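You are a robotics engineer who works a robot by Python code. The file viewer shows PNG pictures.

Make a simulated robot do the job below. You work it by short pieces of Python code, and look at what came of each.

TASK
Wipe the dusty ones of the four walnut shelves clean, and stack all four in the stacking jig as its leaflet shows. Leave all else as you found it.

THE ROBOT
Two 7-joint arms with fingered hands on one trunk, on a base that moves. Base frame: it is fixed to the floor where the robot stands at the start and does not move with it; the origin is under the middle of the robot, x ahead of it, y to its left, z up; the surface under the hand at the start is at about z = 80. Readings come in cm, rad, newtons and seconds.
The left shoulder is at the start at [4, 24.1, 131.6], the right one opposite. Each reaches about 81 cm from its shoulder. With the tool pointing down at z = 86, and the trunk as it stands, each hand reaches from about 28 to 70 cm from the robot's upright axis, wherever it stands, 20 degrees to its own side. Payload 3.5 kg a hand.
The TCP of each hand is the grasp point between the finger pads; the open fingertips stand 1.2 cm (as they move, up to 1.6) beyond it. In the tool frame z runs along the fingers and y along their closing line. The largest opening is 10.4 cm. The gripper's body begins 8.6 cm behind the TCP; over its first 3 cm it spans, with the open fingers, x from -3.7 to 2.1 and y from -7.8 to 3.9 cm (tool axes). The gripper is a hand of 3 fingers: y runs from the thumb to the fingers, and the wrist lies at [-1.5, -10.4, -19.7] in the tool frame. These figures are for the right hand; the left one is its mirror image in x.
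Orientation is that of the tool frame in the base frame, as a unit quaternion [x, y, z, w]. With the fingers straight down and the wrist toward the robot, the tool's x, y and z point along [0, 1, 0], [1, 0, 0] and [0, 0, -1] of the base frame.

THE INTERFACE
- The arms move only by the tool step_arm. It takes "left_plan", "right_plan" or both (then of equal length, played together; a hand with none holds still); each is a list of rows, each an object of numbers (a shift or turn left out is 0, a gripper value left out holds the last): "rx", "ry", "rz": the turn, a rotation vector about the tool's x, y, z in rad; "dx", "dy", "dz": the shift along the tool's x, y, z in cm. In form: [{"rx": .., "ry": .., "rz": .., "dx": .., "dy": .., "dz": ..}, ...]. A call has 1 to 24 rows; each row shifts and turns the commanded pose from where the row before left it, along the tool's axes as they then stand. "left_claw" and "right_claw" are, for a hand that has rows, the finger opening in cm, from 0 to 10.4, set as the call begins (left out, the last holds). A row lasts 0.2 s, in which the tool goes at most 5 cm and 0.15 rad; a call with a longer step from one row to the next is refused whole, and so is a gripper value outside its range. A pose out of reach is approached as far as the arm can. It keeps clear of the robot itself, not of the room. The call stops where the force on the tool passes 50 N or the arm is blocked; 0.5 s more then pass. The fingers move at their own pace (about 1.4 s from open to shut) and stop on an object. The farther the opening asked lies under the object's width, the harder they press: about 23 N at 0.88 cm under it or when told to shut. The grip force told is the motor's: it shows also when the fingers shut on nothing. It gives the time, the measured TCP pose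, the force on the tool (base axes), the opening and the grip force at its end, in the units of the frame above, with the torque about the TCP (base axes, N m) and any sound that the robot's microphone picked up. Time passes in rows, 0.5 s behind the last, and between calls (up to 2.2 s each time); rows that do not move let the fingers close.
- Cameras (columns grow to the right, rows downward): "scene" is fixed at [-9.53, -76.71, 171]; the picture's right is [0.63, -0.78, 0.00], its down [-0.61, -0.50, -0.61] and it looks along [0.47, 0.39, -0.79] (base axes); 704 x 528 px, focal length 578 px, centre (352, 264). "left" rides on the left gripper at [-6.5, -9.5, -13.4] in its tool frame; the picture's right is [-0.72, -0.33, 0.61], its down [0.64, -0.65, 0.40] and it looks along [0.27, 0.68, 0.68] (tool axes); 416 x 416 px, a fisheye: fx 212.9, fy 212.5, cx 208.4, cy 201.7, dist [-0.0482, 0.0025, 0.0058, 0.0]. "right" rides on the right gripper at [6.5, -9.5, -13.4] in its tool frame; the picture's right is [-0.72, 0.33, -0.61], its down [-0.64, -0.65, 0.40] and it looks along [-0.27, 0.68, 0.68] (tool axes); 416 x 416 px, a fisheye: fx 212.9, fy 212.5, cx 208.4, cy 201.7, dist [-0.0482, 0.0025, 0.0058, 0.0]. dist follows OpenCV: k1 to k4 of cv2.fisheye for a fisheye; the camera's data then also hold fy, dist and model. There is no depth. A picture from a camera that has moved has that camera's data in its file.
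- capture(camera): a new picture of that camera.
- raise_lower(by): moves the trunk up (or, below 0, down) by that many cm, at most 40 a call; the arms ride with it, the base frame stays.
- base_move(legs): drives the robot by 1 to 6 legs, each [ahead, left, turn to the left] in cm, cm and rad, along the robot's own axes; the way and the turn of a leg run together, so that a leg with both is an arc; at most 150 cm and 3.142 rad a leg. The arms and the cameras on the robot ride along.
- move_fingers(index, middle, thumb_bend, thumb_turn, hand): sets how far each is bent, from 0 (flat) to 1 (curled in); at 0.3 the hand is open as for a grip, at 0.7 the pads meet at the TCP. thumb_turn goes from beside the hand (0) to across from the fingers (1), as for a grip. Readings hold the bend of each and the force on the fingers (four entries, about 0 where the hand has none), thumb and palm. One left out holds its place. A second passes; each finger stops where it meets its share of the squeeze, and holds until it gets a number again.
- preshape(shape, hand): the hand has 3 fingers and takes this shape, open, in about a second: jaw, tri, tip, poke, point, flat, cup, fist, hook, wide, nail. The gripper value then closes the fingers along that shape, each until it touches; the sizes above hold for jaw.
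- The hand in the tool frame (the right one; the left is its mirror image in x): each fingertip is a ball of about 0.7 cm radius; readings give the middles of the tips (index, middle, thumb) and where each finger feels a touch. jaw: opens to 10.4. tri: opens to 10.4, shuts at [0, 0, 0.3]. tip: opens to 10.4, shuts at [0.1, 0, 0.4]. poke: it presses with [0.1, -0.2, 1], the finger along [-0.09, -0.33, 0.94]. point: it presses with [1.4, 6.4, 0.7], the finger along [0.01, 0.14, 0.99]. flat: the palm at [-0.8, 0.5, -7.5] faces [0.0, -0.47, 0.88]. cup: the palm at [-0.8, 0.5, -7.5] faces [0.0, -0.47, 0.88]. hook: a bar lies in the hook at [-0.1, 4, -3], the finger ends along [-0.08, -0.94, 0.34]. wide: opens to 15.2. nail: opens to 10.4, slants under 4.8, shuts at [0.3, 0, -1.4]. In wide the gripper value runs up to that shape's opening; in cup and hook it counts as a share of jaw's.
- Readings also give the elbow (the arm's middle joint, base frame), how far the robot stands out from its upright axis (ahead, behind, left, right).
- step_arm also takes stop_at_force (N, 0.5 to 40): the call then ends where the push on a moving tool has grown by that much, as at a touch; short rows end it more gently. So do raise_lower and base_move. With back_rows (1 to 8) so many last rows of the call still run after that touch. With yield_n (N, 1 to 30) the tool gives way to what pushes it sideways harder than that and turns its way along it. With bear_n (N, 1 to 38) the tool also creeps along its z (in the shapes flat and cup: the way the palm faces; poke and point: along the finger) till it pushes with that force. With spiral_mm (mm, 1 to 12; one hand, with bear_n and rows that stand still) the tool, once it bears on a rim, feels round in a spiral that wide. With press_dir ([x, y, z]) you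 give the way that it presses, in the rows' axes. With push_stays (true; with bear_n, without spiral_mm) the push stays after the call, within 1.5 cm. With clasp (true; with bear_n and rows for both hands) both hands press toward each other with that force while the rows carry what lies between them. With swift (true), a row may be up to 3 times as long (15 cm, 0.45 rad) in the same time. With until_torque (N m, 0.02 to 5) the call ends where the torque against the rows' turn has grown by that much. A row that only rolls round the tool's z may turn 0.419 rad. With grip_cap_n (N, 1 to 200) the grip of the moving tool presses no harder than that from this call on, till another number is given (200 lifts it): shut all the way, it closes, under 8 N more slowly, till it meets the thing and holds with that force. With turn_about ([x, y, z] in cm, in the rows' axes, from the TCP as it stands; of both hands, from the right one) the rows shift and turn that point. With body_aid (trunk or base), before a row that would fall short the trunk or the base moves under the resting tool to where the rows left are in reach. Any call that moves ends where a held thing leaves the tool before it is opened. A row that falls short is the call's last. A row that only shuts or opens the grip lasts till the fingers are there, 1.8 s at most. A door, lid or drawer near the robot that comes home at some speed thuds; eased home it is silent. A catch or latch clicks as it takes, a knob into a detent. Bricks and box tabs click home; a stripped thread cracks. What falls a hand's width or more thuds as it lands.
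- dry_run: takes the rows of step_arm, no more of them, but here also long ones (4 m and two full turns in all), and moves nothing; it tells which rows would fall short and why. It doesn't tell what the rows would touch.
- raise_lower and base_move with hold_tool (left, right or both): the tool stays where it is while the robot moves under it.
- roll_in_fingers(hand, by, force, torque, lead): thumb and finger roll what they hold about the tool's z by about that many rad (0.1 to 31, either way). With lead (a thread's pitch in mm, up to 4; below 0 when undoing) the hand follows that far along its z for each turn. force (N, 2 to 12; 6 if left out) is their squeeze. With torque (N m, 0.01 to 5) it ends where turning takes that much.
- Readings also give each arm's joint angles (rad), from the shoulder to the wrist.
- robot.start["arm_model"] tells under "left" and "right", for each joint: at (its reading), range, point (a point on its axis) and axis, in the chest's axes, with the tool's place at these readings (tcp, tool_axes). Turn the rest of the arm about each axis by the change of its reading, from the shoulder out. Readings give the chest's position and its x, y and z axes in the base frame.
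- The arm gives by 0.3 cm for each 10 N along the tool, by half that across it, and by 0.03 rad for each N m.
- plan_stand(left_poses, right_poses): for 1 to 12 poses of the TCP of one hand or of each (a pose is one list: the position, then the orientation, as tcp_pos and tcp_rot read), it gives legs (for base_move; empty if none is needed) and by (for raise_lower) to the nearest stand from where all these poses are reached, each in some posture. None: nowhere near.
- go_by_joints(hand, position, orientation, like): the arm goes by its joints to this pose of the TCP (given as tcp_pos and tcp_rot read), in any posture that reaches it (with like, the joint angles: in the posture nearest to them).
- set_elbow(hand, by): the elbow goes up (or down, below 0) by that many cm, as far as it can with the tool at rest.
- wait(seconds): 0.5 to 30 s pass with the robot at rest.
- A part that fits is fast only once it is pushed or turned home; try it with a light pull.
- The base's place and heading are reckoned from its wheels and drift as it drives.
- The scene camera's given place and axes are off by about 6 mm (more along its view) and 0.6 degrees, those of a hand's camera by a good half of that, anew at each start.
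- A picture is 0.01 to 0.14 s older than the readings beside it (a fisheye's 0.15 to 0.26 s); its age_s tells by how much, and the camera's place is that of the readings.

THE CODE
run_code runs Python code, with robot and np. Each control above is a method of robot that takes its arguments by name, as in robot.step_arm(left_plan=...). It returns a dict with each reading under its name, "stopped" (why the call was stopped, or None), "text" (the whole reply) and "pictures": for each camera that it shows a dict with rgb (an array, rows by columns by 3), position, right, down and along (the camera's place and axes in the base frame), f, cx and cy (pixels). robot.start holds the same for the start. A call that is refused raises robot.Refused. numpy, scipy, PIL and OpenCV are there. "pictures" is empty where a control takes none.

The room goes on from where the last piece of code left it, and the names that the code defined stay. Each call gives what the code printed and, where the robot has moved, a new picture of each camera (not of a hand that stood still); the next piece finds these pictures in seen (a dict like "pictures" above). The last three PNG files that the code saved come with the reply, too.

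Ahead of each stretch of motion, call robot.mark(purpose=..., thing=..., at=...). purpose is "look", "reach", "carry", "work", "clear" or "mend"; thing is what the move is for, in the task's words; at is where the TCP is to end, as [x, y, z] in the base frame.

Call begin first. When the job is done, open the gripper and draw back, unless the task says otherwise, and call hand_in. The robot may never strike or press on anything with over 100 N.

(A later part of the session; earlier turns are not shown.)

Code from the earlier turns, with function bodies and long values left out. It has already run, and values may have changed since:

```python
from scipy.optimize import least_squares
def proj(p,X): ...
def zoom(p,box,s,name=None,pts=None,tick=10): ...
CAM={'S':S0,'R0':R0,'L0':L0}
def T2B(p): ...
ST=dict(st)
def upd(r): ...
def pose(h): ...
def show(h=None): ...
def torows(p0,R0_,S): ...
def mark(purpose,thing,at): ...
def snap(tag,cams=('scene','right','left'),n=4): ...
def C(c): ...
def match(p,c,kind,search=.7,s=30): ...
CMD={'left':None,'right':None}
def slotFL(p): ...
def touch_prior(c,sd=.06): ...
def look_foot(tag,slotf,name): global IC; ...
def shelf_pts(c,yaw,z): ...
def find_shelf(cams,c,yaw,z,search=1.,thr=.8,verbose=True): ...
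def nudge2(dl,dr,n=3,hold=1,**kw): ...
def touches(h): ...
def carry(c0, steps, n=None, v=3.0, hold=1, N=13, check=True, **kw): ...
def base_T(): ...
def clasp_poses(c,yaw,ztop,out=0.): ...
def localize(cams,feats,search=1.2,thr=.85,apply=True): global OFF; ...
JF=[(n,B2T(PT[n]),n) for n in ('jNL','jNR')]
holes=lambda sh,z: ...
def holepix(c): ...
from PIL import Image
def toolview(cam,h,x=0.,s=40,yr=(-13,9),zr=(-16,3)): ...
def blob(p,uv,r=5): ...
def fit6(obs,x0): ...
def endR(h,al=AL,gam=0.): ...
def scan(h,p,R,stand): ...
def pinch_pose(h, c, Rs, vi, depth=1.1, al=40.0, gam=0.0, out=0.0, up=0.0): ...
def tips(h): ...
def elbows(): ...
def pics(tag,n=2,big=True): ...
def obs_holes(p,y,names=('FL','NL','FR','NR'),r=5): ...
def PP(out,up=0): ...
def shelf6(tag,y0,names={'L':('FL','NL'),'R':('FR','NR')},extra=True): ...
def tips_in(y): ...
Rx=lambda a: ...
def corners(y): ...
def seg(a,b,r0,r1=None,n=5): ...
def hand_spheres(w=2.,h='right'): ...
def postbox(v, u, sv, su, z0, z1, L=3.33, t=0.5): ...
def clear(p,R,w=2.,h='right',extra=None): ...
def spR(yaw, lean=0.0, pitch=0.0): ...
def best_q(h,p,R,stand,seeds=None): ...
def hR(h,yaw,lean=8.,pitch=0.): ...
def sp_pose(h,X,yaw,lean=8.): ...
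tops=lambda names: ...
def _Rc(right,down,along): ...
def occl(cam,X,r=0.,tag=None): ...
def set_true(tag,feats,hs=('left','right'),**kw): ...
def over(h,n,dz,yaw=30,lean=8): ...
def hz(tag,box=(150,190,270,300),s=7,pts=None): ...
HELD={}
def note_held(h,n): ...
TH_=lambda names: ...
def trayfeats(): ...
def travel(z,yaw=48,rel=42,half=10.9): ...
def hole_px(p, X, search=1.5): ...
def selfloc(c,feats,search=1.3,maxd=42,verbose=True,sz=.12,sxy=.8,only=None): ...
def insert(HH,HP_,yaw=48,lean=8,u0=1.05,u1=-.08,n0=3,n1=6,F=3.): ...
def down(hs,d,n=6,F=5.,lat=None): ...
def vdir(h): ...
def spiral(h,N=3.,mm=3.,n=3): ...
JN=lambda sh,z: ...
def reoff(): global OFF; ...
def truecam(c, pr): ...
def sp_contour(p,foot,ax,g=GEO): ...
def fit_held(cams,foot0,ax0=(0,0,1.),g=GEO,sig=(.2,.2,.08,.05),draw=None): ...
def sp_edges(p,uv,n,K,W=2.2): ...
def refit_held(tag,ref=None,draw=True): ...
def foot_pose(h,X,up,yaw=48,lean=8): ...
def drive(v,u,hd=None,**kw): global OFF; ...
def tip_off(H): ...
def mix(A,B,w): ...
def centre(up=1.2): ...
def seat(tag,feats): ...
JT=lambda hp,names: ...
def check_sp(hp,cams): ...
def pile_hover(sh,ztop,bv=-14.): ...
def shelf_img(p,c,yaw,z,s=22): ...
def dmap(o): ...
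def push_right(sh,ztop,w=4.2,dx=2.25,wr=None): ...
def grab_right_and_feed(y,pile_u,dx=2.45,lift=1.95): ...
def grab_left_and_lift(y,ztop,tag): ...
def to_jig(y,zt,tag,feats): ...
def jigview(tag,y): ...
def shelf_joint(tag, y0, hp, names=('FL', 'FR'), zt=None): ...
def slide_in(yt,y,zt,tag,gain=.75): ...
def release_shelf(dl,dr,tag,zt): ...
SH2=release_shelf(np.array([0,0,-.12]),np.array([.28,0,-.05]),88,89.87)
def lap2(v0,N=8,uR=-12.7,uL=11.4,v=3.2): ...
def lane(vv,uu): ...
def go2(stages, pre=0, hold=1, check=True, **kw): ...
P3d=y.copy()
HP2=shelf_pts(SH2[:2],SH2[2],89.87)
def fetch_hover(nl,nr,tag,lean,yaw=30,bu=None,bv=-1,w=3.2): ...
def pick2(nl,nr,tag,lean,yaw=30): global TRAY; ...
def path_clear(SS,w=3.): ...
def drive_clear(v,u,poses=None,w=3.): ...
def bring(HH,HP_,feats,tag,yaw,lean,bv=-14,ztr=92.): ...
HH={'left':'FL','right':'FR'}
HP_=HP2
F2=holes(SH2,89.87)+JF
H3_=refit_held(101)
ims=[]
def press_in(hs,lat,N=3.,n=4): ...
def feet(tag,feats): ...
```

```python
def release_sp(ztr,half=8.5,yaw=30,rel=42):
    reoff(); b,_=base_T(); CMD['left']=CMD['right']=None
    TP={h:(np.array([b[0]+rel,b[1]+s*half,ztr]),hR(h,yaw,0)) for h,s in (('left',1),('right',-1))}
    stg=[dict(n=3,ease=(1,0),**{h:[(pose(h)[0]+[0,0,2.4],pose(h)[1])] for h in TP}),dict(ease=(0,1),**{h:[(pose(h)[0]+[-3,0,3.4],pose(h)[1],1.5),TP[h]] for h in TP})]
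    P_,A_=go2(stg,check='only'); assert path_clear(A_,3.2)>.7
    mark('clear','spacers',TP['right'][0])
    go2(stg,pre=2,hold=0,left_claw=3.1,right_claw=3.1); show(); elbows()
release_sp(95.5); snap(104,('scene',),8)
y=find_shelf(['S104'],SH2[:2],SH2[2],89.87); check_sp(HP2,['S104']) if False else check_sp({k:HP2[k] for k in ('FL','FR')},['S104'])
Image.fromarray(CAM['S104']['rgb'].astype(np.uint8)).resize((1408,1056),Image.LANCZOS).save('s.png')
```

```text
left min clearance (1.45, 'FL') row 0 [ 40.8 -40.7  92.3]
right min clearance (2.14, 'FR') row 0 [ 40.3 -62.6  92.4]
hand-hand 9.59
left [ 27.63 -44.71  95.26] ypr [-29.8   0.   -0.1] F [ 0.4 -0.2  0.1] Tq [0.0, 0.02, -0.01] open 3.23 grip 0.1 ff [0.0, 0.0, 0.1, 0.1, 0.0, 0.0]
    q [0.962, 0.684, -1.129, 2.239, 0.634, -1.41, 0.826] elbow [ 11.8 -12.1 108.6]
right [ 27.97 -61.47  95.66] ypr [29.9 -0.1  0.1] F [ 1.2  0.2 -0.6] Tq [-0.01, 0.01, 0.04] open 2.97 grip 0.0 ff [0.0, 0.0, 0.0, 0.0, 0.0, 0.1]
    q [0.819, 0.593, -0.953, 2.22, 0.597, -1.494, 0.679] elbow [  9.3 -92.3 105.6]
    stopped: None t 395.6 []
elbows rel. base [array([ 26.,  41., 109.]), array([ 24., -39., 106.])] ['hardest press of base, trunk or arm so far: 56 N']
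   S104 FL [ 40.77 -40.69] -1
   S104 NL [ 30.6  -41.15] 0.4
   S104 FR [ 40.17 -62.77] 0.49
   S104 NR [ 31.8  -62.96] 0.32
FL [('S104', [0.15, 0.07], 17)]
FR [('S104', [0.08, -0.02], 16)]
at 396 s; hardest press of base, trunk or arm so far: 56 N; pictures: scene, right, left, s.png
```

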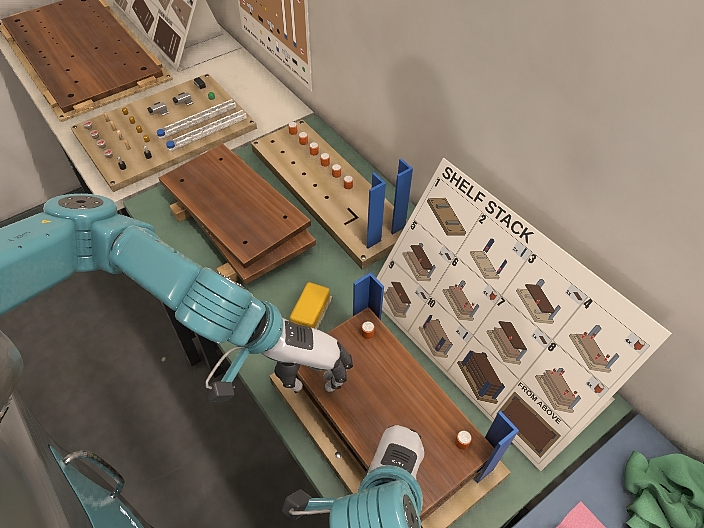

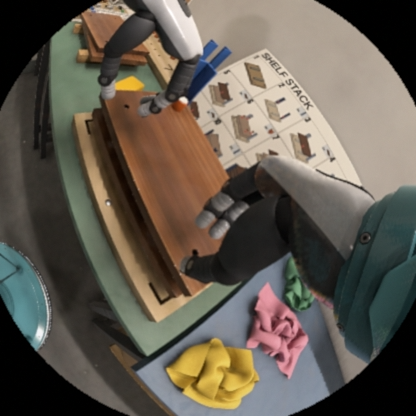

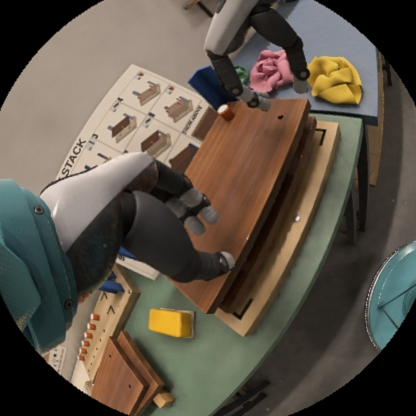

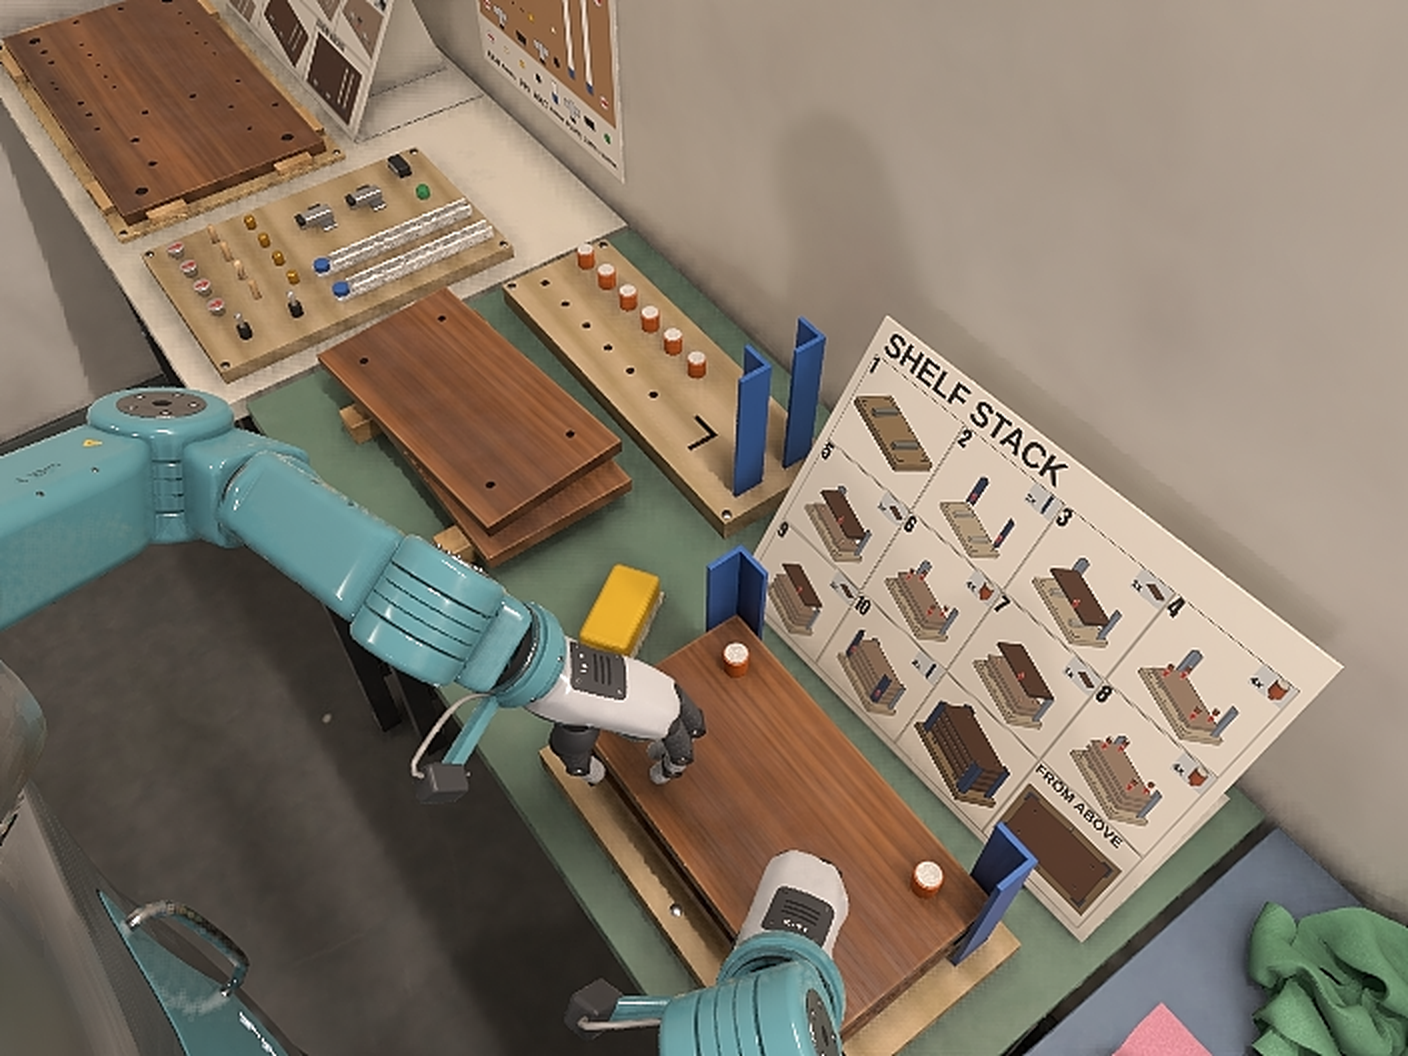

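```python
o=shelf_img(C('S104'),P3d[:2],P3d[2],85.9); o2=shelf_img(C('S96'),SH2[:2],SH2[2],89.87)
Image.fromarray(np.vstack([np.hstack([np.clip(a,0,255).astype(np.uint8),dmap(a)]) for a in (o,o2)])).save('d.png')
print(ST['chest'] if 'chest' in ST else [k for k in ST])
for bv in (-1,1,2):
  for yaw in (20,30):
    out=[]
    for h,n in (('left','F0'),('right','F3')):
        b=best_q(h,*over(h,n,0,yaw,0),(bv,8.5,0,-8)); out.append(None if b is None else (round(b[1],2),b[0][3].round(2),b[2].round(0).tolist()))
    print(bv,yaw,out,[clear(*over(h,n,0,yaw,0),3.2,h) for h,n in (('left','F0'),('right','F3'))])
```

```text
['stopped', 'text', 'clock', 'left_tcp_pos', 'left_tcp_rot', 'left_ft_force', 'left_wrist_torque', 'left_opening', 'left_finger_force', 'left_shape', 'left_bend', 'left_finger forces', 'left_fingertips', 'left_joint angles', 'left_elbow', 'right_tcp_pos', 'right_tcp_rot', 'right_ft_force', 'right_wrist_torque', 'right_opening', 'right_finger_force', 'right_shape', 'right_bend', 'right_finger forces', 'right_fingertips', 'right_joint angles', 'right_elbow', 'trunk travel left (down, up)', 'robot x, y, heading', 'stands out', 'chest position', 'chest axes', 'pictures', 'arm_model', "left joints allow a turn about the tool's z of", "right joints allow a turn about the tool's z of", 'left_mean force', 'right_mean force', 'right_touch', 'stopped in row 7 (right hand)', 'stopped in row 8 (right hand)', 'stopped in row 13 (right hand)', 'left_touch', 'the left upper arm leant on something, up to 59 N', 'hardest press of base, trunk or arm so far', 'stops so far', 'stopped in row 19 (right hand)', 'the left upper arm leant on something, up to 42 N', 'stopped in row 6 (right hand)', 'stopped in row 5 (right hand)', 'stopped in row 3 (left hand)', 'the right tool went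 since the first touch', 'stopped in row 3 (right hand)', 'the left tool went since the first touch', 'stopped in row 2 (left hand)', 'stopped in row 7 (left hand)']
-1 20 [(np.float64(0.45), np.float64(0.86), [29.0, 24.0, 106.0]), (np.float64(0.45), np.float64(0.87), [29.0, -23.0, 106.0])] [(4.11, 'wall'), (4.17, 'wall')]
-1 30 [(np.float64(0.46), np.float64(0.8), [29.0, 24.0, 107.0]), (np.float64(0.46), np.float64(0.8), [29.0, -24.0, 107.0])] [(4.19, 'wall'), (4.25, 'wall')]
1 20 [(np.float64(0.5), np.float64(1.03), [27.0, 25.0, 104.0]), (np.float64(0.5), np.float64(1.04), [27.0, -25.0, 104.0])] [(4.11, 'wall'), (4.17, 'wall')]
1 30 [(np.float64(0.51), np.float64(0.98), [28.0, 25.0, 105.0]), (np.float64(0.51), np.float64(0.99), [28.0, -25.0, 105.0])] [(4.19, 'wall'), (4.25, 'wall')]
2 20 [(np.float64(0.52), np.float64(1.11), [27.0, 26.0, 104.0]), (np.float64(0.52), np.float64(1.11), [27.0, -26.0, 104.0])] [(4.11, 'wall'), (4.17, 'wall')]
2 30 [(np.float64(0.53), np.float64(1.06), [27.0, 26.0, 104.0]), (np.float64(0.53), np.float64(1.06), [27.0, -26.0, 104.0])] [(4.19, 'wall'), (4.25, 'wall')]
at 396 s; hardest press of base, trunk or arm so far: 56 N; pictures: d.png
```

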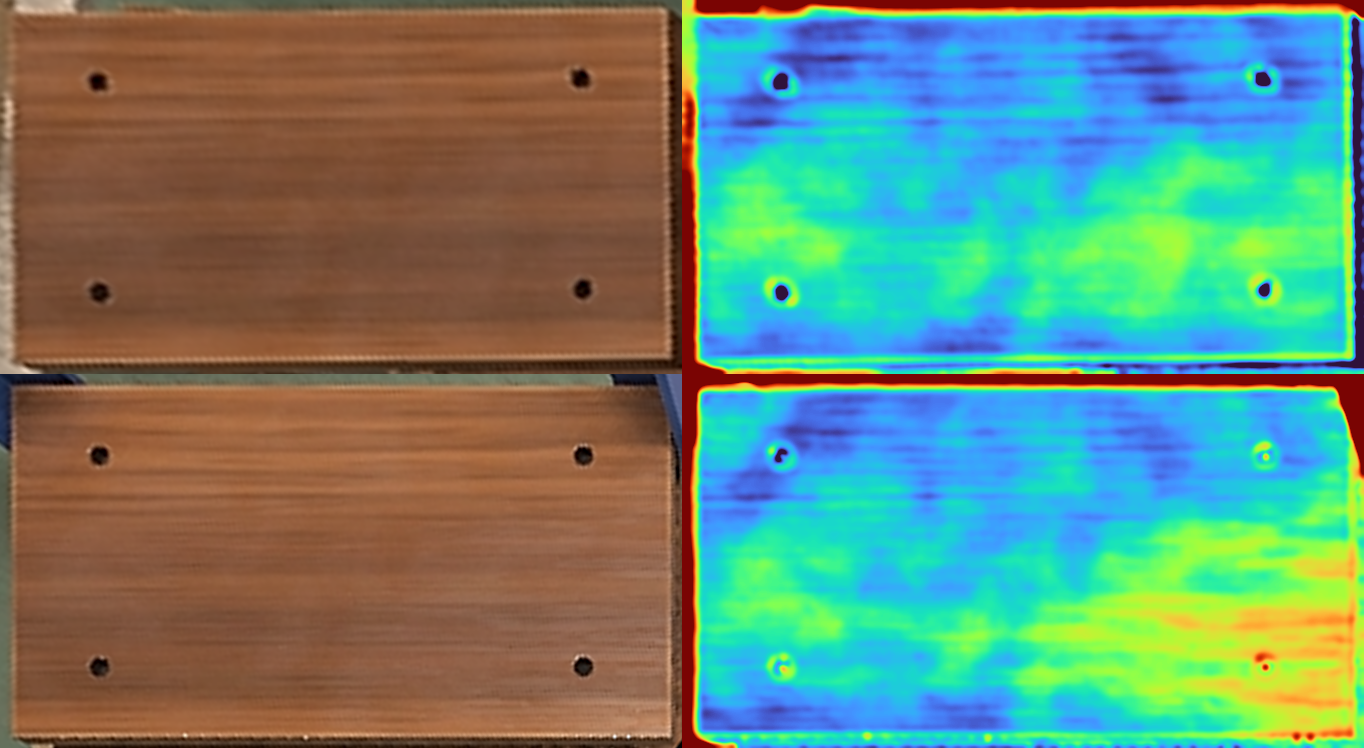

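```python
assert drive_clear(0,8.5,None,3.2)>2
fetch_hover('F0','F3',105,0,30,8.5,0); pics(105,4)
```

```text
left min clearance (6.4, 'FL') row 5 [ 30.1 -34.1  95.3]
right min clearance (2.64, 'FL') row 12 [ 33.8 -36.   95.7]
hand-hand 9.37
left min clearance (6.4, 'FL') row 5 [ 30.1 -34.1  95.3]
right min clearance (2.64, 'FL') row 12 [ 33.8 -36.   95.7]
hand-hand 9.37
base (array([ 0.85517777, 10.06290403]), np.float64(0.04792269135080266)) None t 399.4
left min clearance (4.19, 'wall') row 8 [62.2 14.9 87.4]
right min clearance (4.25, 'wall') row 8 [62.1  2.2 87.4]
hand-hand 5.35
left [61.99 14.95 87.39] ypr [-29.8  -0.1  -0.2] F [0.5 0.3 0. ] Tq [-0.01, -0.03, 0.02] open 3.23 grip 0.1 ff [0.0, 0.0, 0.0, 0.0, 0.0, 0.0]
    q [1.112, 0.274, -1.152, 1.148, 0.798, -0.937, 0.312] elbow [ 32.2  38.9 109.3]
right [61.81  2.18 87.46] ypr [30.3  0.  -0. ] F [-0.2 -0.1  0.6] Tq [0.0, 0.01, 0.01] open 2.97 grip 0.1 ff [0.0, 0.0, 0.0, 0.0, 0.0, 0.0]
    q [1.012, 0.26, -0.955, 1.171, 0.724, -1.005, 0.175] elbow [ 30.6 -20.  107.2]
    stopped: None t 402.3 []
elbows rel. base [array([ 31.,  30., 109.]), array([ 30., -29., 107.])] ['hardest press of base, trunk or arm so far: 56 N']
L105 ['F1', 'F2', 'hN0', 'hN1', 'hN2', 'hN3', 'hN4', 'hN5'] shift [-0.67  0.3   0.01] turn [ 0.01 -0.01  0.15] res px [0.1 0.3 0.1 0.1 0.1 0.1 0.  0.1]
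    left [61.4  15.33 87.54] [-29.5   0.   -0.2]
R105 ['F0', 'F1', 'F2', 'F5', 'hN0', 'hN1', 'hN2', 'hN3', 'hN4', 'hN5'] shift [-0.57  0.07  0.05] turn [0.   0.01 0.07] res px [0.4 0.1 0.2 0.2 0.2 0.3 0.1 0.1 0.1 0.1]
    right [61.42  2.34 87.41] [30.4 -0.  -0.1]
left off target [-0.79  0.4   0.17]
right off target [-0.7   0.16  0.04]
at 402 s; hardest press of base, trunk or arm so far: 56 N; pictures: scene, right, left, s.png, h.png
```

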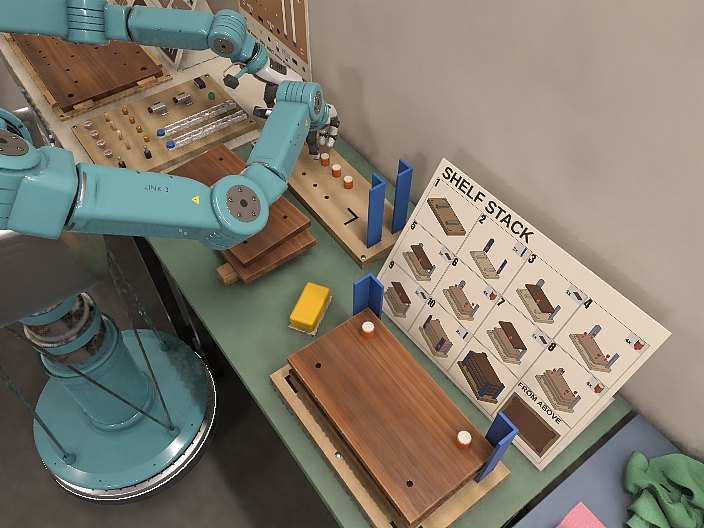

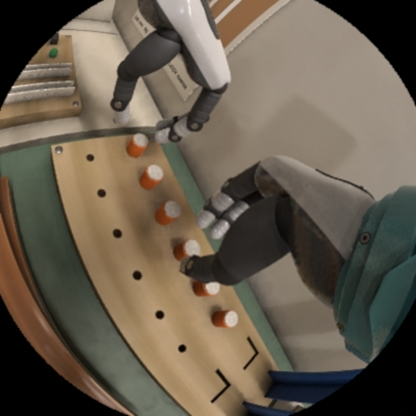

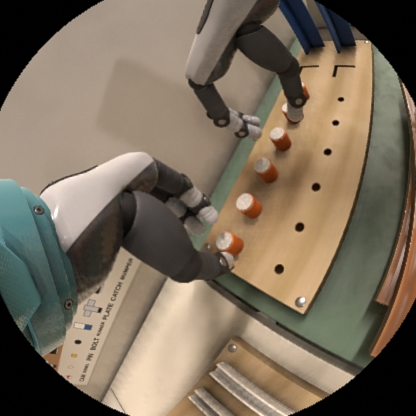

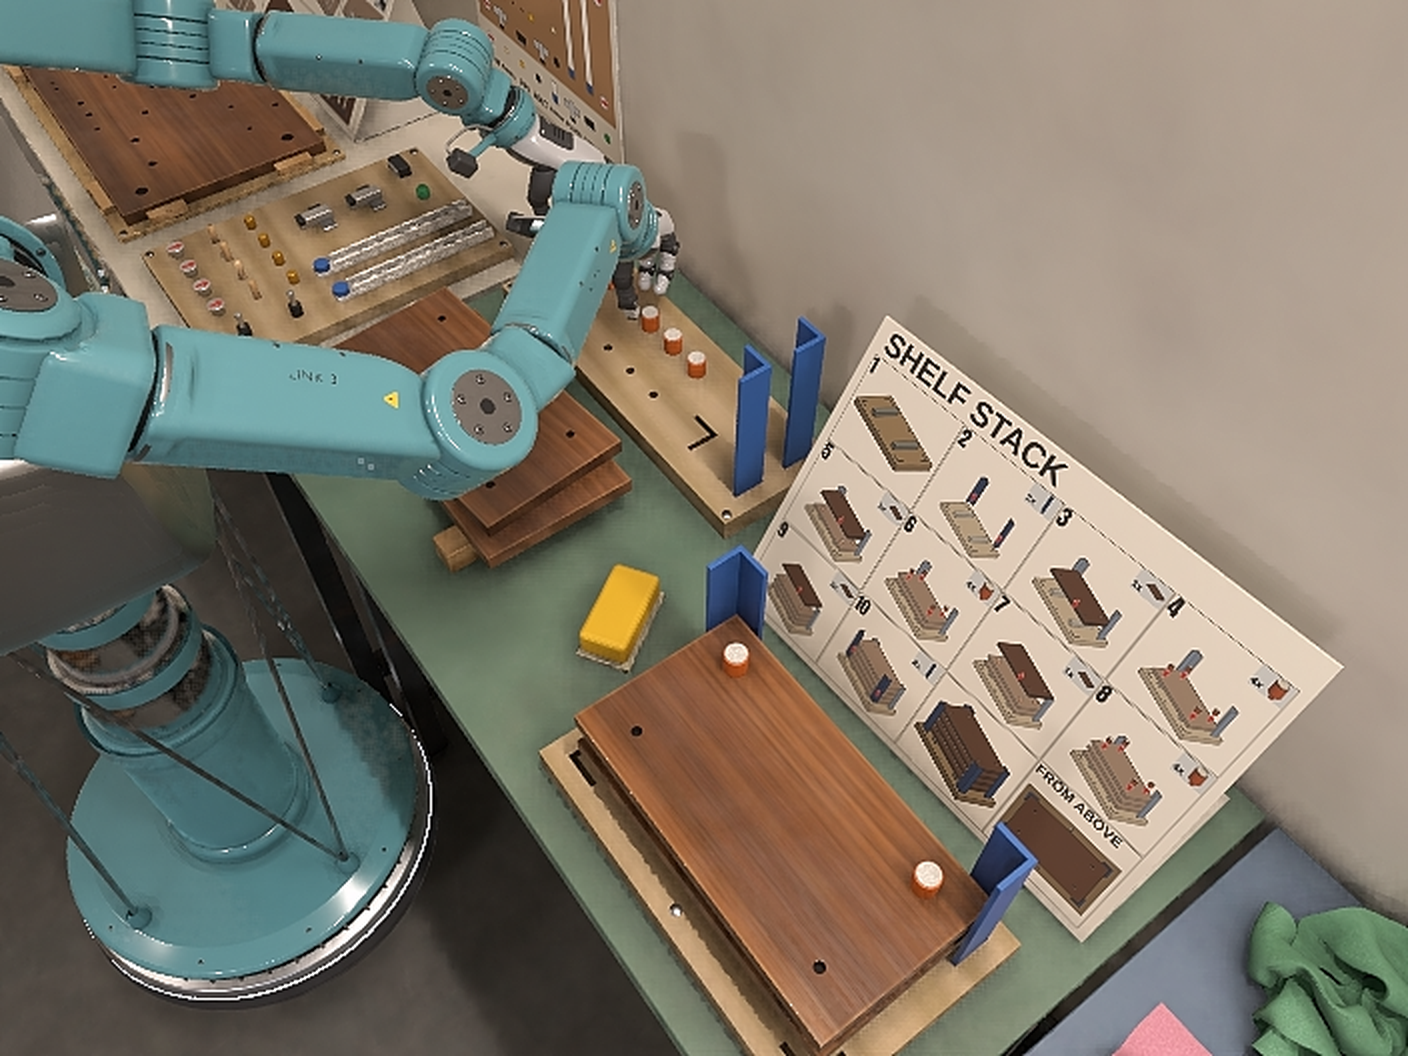

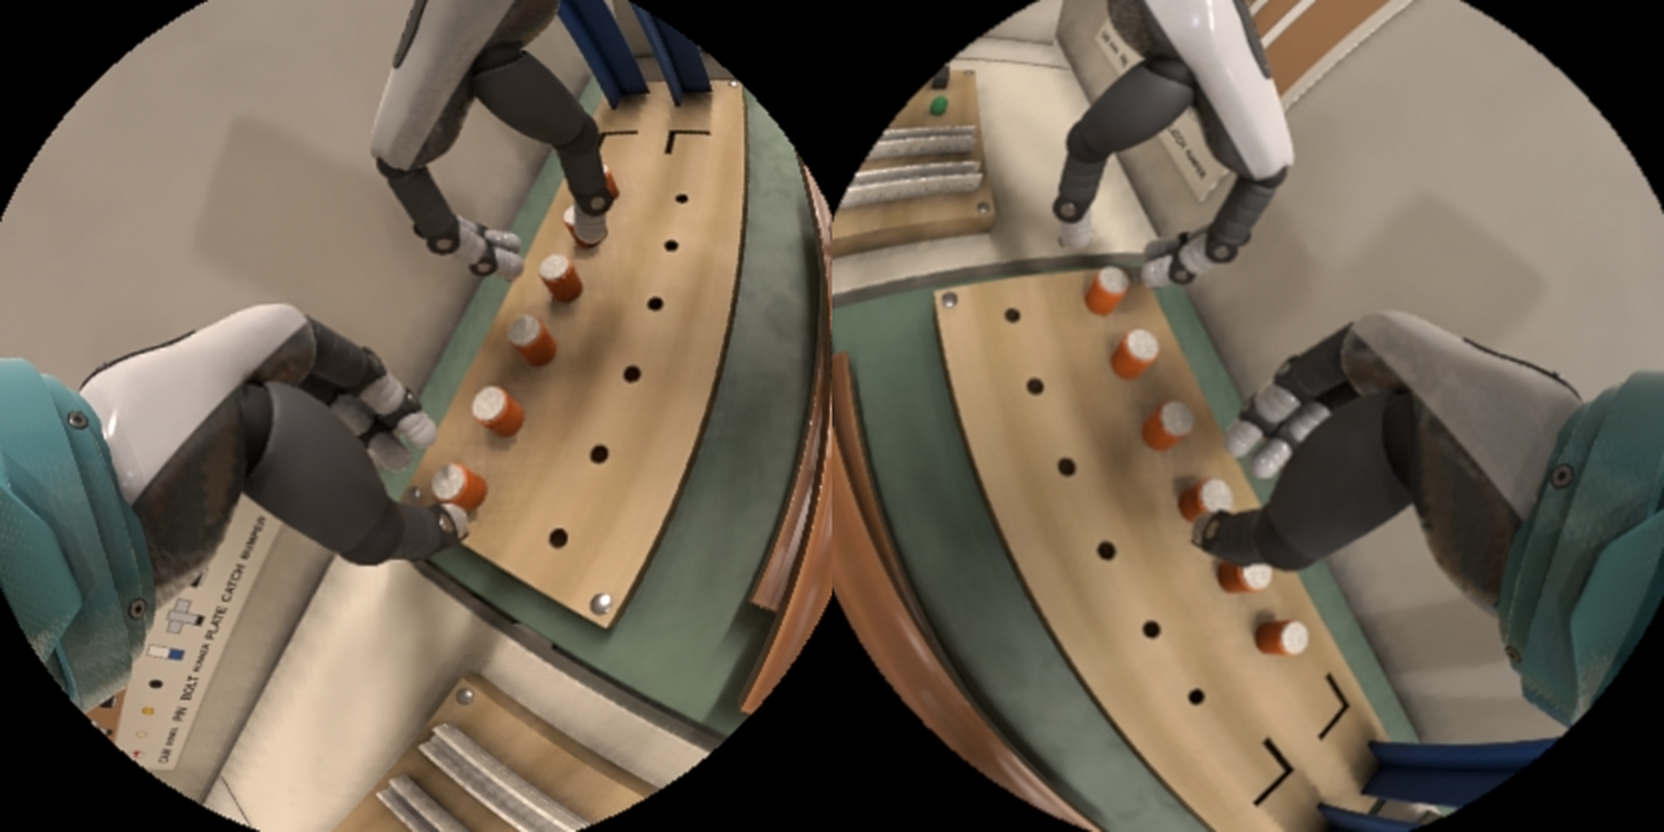

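```python
snap(105,('scene',),8); p=C('S105')
q={n:match(p,HP2[n],'hole',.8) for n in ('NL','NR')}; print({n:((a-HP2[n]).round(2),round(s,2)) for n,(a,s) in q.items()})
q0={n:match(C('S96'),HP2[n],'hole',.8) for n in HP2}; print({n:((a-HP2[n]).round(2),round(s,2)) for n,(a,s) in q0.items()})
pick2('F0','F3',106,0); H0=dict(HELD); H1_=refit_held(107)
```

```text
{'NL': (array([0.12, 0.04, 0.  ]), 0.97), 'NR': (array([0.02, 0.04, 0.  ]), 0.95)}
{'FL': (array([0.01, 0.  , 0.  ]), 0.98), 'NL': (array([-0.01,  0.  ,  0.  ]), 0.95), 'FR': (array([-0., -0.,  0.]), 0.96), 'NR': (array([-0., -0.,  0.]), 0.95)}
{'left': (1.28, [2.6, 2.7, 0.1, 0.0, 5.3, 0.0], [[-0.59, 0.98, 0.45], [1.04, 1.19, 0.39], [-0.08, -1.57, 0.29]]), 'right': (1.45, [3.6, 2.4, 0.0, 0.0, 5.5, 0.0], [[0.58, 1.43, 0.33], [-1.12, 1.13, 0.34], [-0.08, -1.51, 0.19]])}
L106 ['F1', 'F2', 'hN0', 'hN1', 'hN2', 'hN3', 'hN4', 'hN5'] shift [-0.28 -0.04  0.08] turn [-0.02  0.04  0.06] res px [0.  0.2 0.1 0.1 0.1 0.2 0.1 0.1]
    left [62.21 14.77 84.39] [-30.   -0.1   0.3]
R106 ['F1', 'F2', 'F5', 'hN0', 'hN1', 'hN2', 'hN3', 'hN4', 'hN5'] shift [-0.18 -0.18  0.06] turn [0.03 0.04 0.16] res px [0.1 0.2 0.2 0.1 0.1 0.2 0.1 0.1 0. ]
    right [62.1   2.17 84.41] [29.9 -0.  -0. ]
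left foot in tool [ 0.25 -0.01  1.76] grip point [ 0.25 -0.    0.39]
right foot in tool [-0.12  0.12  1.78] grip point [-0.12  0.12  0.41]
left [62.5  14.92 86.88] ypr [-30.    0.    0.3] F [0.5 1.  0.5] Tq [0.04, 0.02, 0.0] open 1.17 grip 10.2 ff [4.6, 5.5, 0.1, 0.0, 8.7, 0.1]
    q [1.112, 0.237, -1.14, 1.073, 0.81, -0.902, 0.262] elbow [ 31.7  38.3 109. ]
right [62.27  2.37 86.92] ypr [29.7  0.  -0. ] F [-0.5  0.1  0.3] Tq [0.02, 0.01, -0.04] open 1.45 grip 6.9 ff [3.6, 2.4, 0.1, 0.0, 5.5, 0.0]
    q [1.019, 0.237, -0.946, 1.114, 0.728, -0.984, 0.15] elbow [ 30.5 -19.3 107.1]
    stopped: None t 407.4 ['left_touch: [[-0.34, 0.48, 0.28], [0.84, 0.66, 0.39], [0.06, -0.95, 0.33]]', 'right_touch: [[0.37, 0.93, 0.44], [-0.79, 0.8, 0.45], [-0.09, -0.88, 0.17]]']
L107 ['F1', 'F2', 'hN0', 'hN1', 'hN2', 'hN3', 'hN4', 'hN5', 'hF3', 'hF0'] shift [-0.29  0.05  0.02] turn [ 0.02 -0.01  0.14] res px [0.  0.  0.1 0.1 0.1 0.1 0.  0.2 0.2 0. ]
    left [62.26 14.85 87.06] [-30.   -0.1   0.3]
R107 ['F1', 'F2', 'F4', 'F5', 'hN0', 'hN1', 'hN2', 'hN3', 'hN4', 'hN5', 'hF3', 'hF0'] shift [-0.04 -0.26 -0.06] turn [-0.05  0.01  0.07] res px [0.3 0.2 0.1 0.3 0.1 0.2 0.1 0.  0.1 0.1 0.5 0.4]
    right [62.17  2.17 86.98] [29.9  0.  -0.1]
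left foot - tray hole [0.05 0.07 2.67] [[-0.55, 0.89, 0.29], [1.04, 1.19, 0.39], [-0.07, -1.48, 0.28]]
right foot - tray hole [ 0.07 -0.    2.57] [[0.58, 1.43, 0.33], [-1.12, 1.13, 0.34], [-0.08, -1.51, 0.19]]
left foot [-0.    0.02  0.06] tip [-0.01  0.01  0.06] tilt [0.2 0.2] {'felt': (9, -0.0), 'peg': (7, 0.06), 'rim': (10, 0.03), 'side': (3, -0.07)}
right foot [-0.12  0.06  0.02] tip [-0.13  0.04  0.02] tilt [0.8 1.4] {'felt': (5, -0.03), 'peg': (6, 0.1), 'rim': (12, -0.1), 'side': (11, -0.08)}
at 407 s; hardest press of base, trunk or arm so far: 56 N; pictures: scene, right, left, a.png, b.png
```

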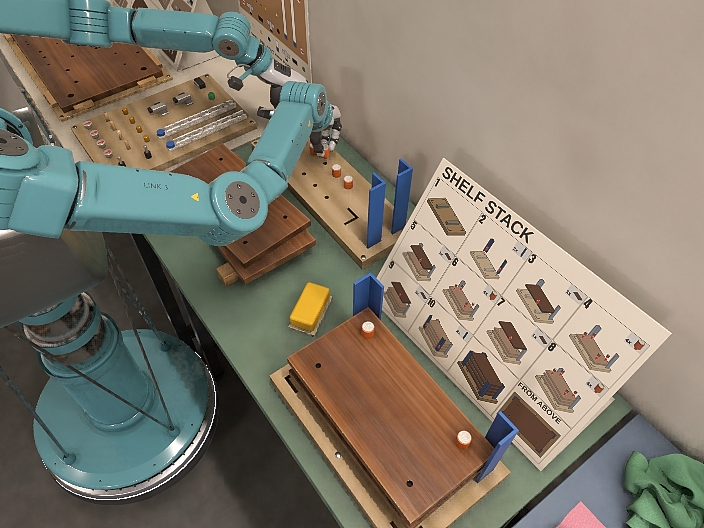

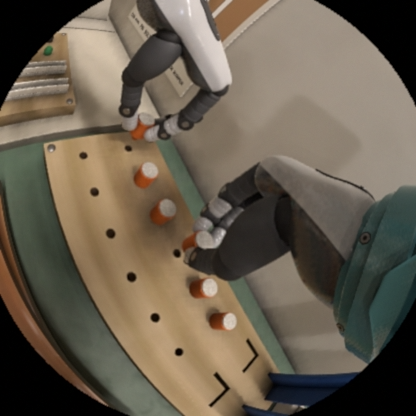

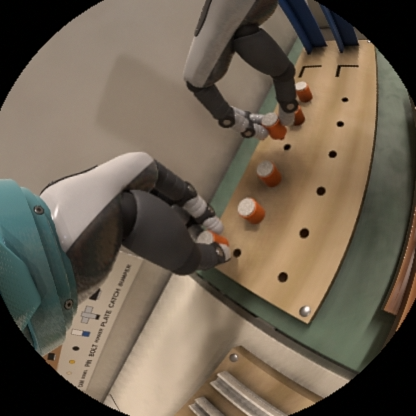

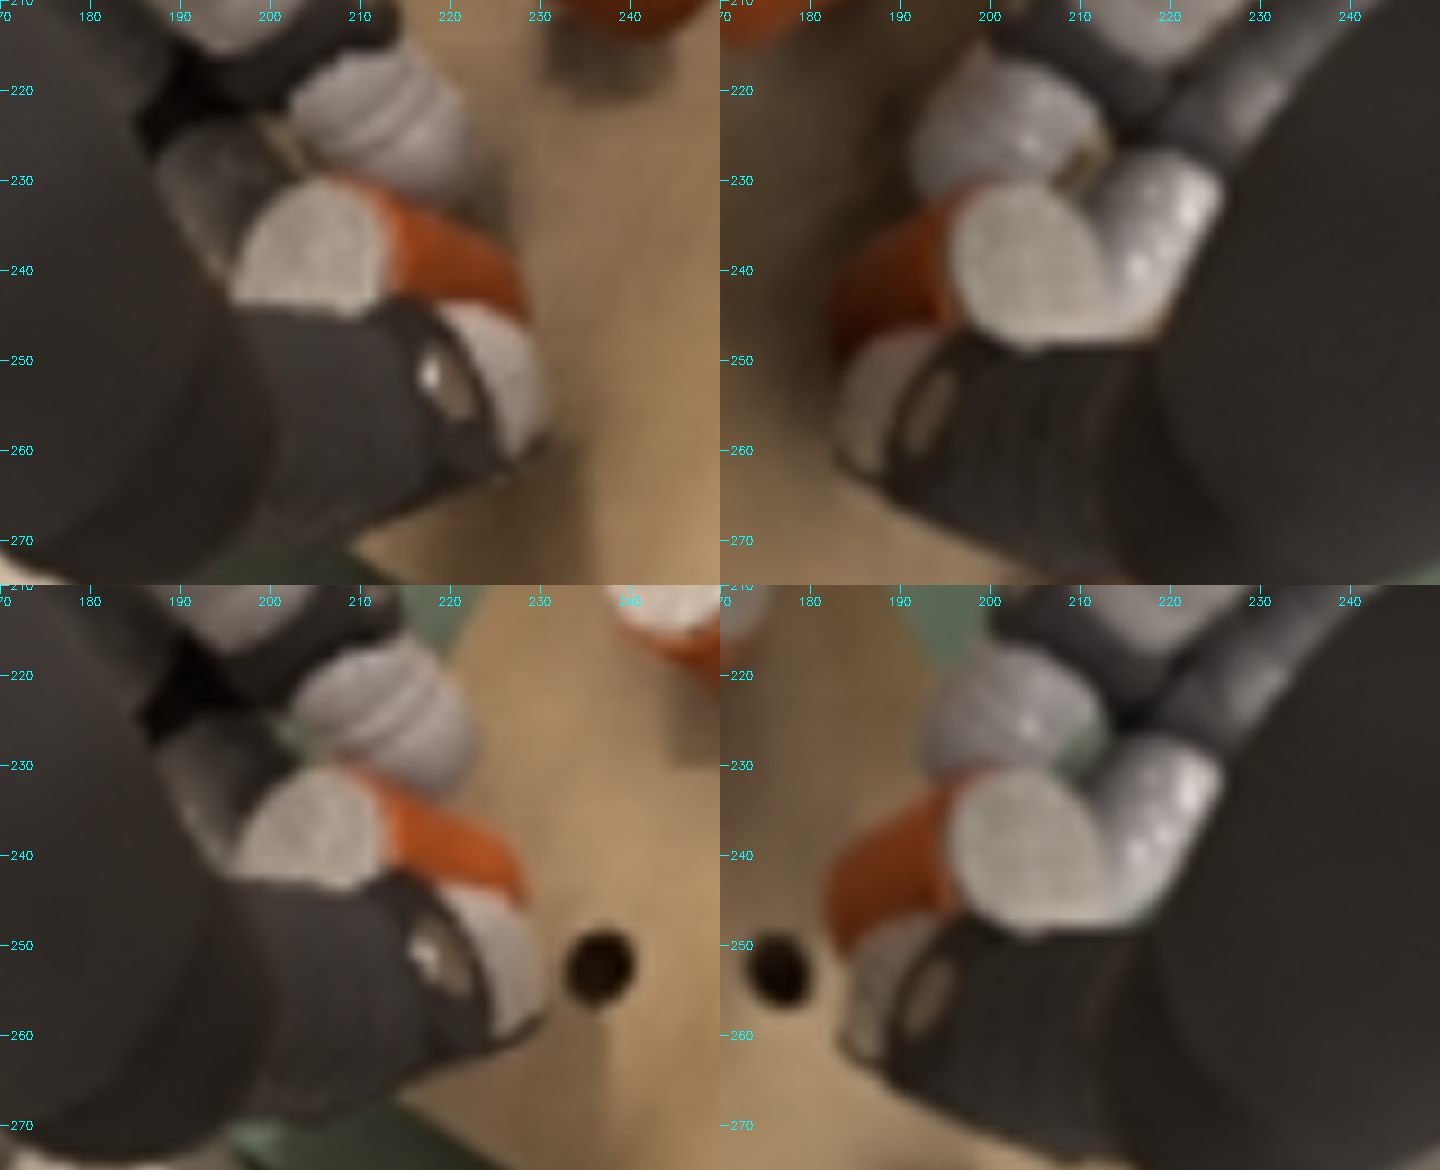

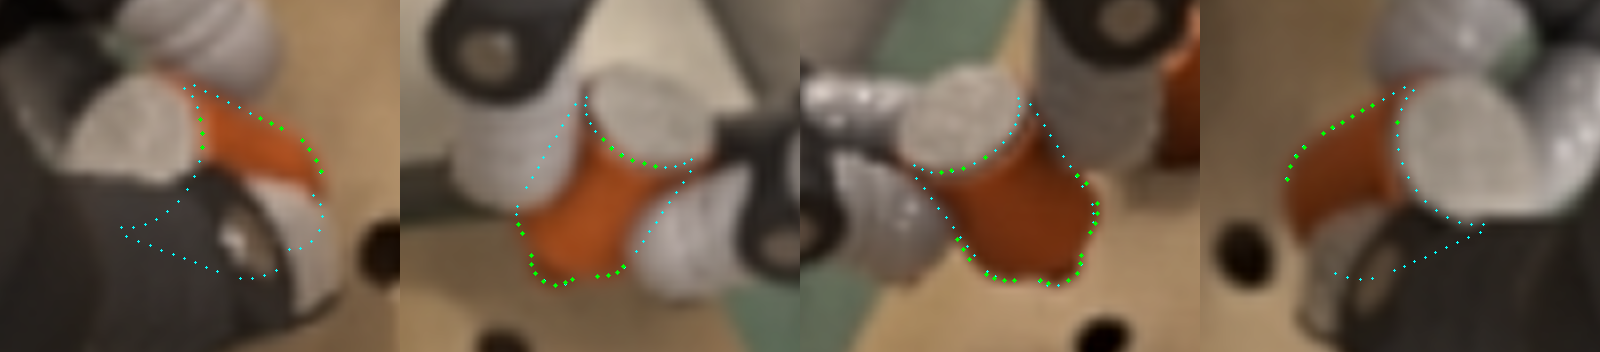

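```python
HELD.update(mix(H0,H1_,.75))
so=least_squares(lambda y:np.concatenate([(shelf_pts(y[:2],y[2],89.87)[n]-q[n][0])[:2] for n in q]),SH2); SH2b=so.x; print(SH2b)
HP2=shelf_pts(SH2b[:2],SH2b[2],89.87); HP_=HP2; HH={'left':'NL','right':'NR'}
F2=JN(SH2b,89.87)+JT(HP2,('FL','FR'))+JF
bring(HH,HP_,F2,108,30,0,-16,95.5); H2_=refit_held(108); tip_off(HELD); tip_off(H2_)
```

```text
[ 36.06254112 -51.68084144  -0.13526847]
left min clearance (5.24, 'wall') row 0 [61.4 14.8 88.3]
right min clearance (5.25, 'wall') row 0 [61.4  2.2 88.2]
hand-hand 5.31
left min clearance (9.06, 'FL') row 25 [ 28.4 -32.3  95.5]
right min clearance (3.67, 'FL') row 16 [ 33.4 -35.1  95.5]
hand-hand 14.54
elbows rel. base [array([ 24.,  43., 110.]), array([ 22., -41., 106.])] ['hardest press of base, trunk or arm so far: 56 N']
base (array([-17.57971933, -52.05694788]), np.float64(-0.98340133988468)) None t 413.2
left min clearance (7.12, 'FL') row 3 [ 31.2 -40.9  94.2]
right min clearance (7.04, 'FR') row 3 [ 31.1 -62.7  94.2]
hand-hand 14.43
left [ 31.16 -40.81  94.22] ypr [-29.8  -0.1   0.5] F [0.4 0.8 0.5] Tq [-0.01, 0.01, -0.02] open 1.21 grip 10.2 ff [4.6, 5.5, 0.0, 0.0, 8.6, 0.0]
    q [0.983, 0.677, -1.08, 1.995, 0.712, -1.253, 0.649] elbow [  9.  -10.  109.2]
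right [ 30.89 -62.73  94.24] ypr [30.   0.7  0.9] F [ 0.2  0.3 -0.4] Tq [0.02, -0.01, -0.01] open 1.22 grip 7.2 ff [4.7, 2.5, 0.0, 0.1, 5.7, 0.0]
    q [0.85, 0.635, -0.901, 1.986, 0.709, -1.299, 0.492] elbow [  6.2 -91.1 106.5]
    stopped: None t 415.1 ['left_touch: [[-0.32, 0.49, 0.31], [0.92, 0.83, 0.4], [0.2, -0.99, 0.3]]', 'right_touch: [[0.43, 0.88, 0.43], [-0.7, 0.75, 0.35], [-0.03, -0.91, 0.29]]']
elbows rel. base [array([ 26.,  42., 109.]), array([ 24., -40., 107.])] ['hardest press of base, trunk or arm so far: 56 N']
L108 ['NL', 'NR'] shift [ 0.41 -0.78 -0.12] turn [ 0.04 -0.    0.09] res px [0.  0.1]
    left [ 31.6  -41.59  94.18] [-29.7  -0.2   0.5]
R108 ['NR'] shift [ 0.37 -0.98  0.  ] turn [-0. -0. -0.] res px [0.]
    right [ 31.46 -63.62  94.26] [30.1  0.7  0.9]
left foot - hole [ 0.44 -0.71  2.59] tilt [-0.   0.3]
right foot - hole [ 0.31 -0.91  2.63] tilt [ 0.1 -0. ]
left foot [-0.04 -0.01  0.25] tip [-0.04  0.03  0.25] tilt [ 0.1 -2.3] {'felt': (8, 0.01), 'peg': (7, 0.04), 'rim': (10, -0.07), 'side': (3, 0.13)}
right foot [ 0.28  0.04 -0.43] tip [ 0.3   0.06 -0.43] tilt [-1.2 -0.9] {'felt': (9, -0.03), 'peg': (7, 0.13), 'rim': (11, -0.08), 'side': (7, 0.02)}
left tip - hole [ 0.44 -0.71  1.69] foot in tool [ 0.26 -0.02  1.72]
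right tip - hole [ 0.31 -0.91  1.73] foot in tool [-0.04  0.07  1.76]
left tip - hole [ 0.4  -0.68  1.94] foot in tool [ 0.23 -0.04  1.47]
right tip - hole [ 0.61 -0.85  1.31] foot in tool [-0.14  0.33  2.19]
at 415 s; hardest press of base, trunk or arm so far: 56 N; pictures: scene, right, left, a.png, b.png
```

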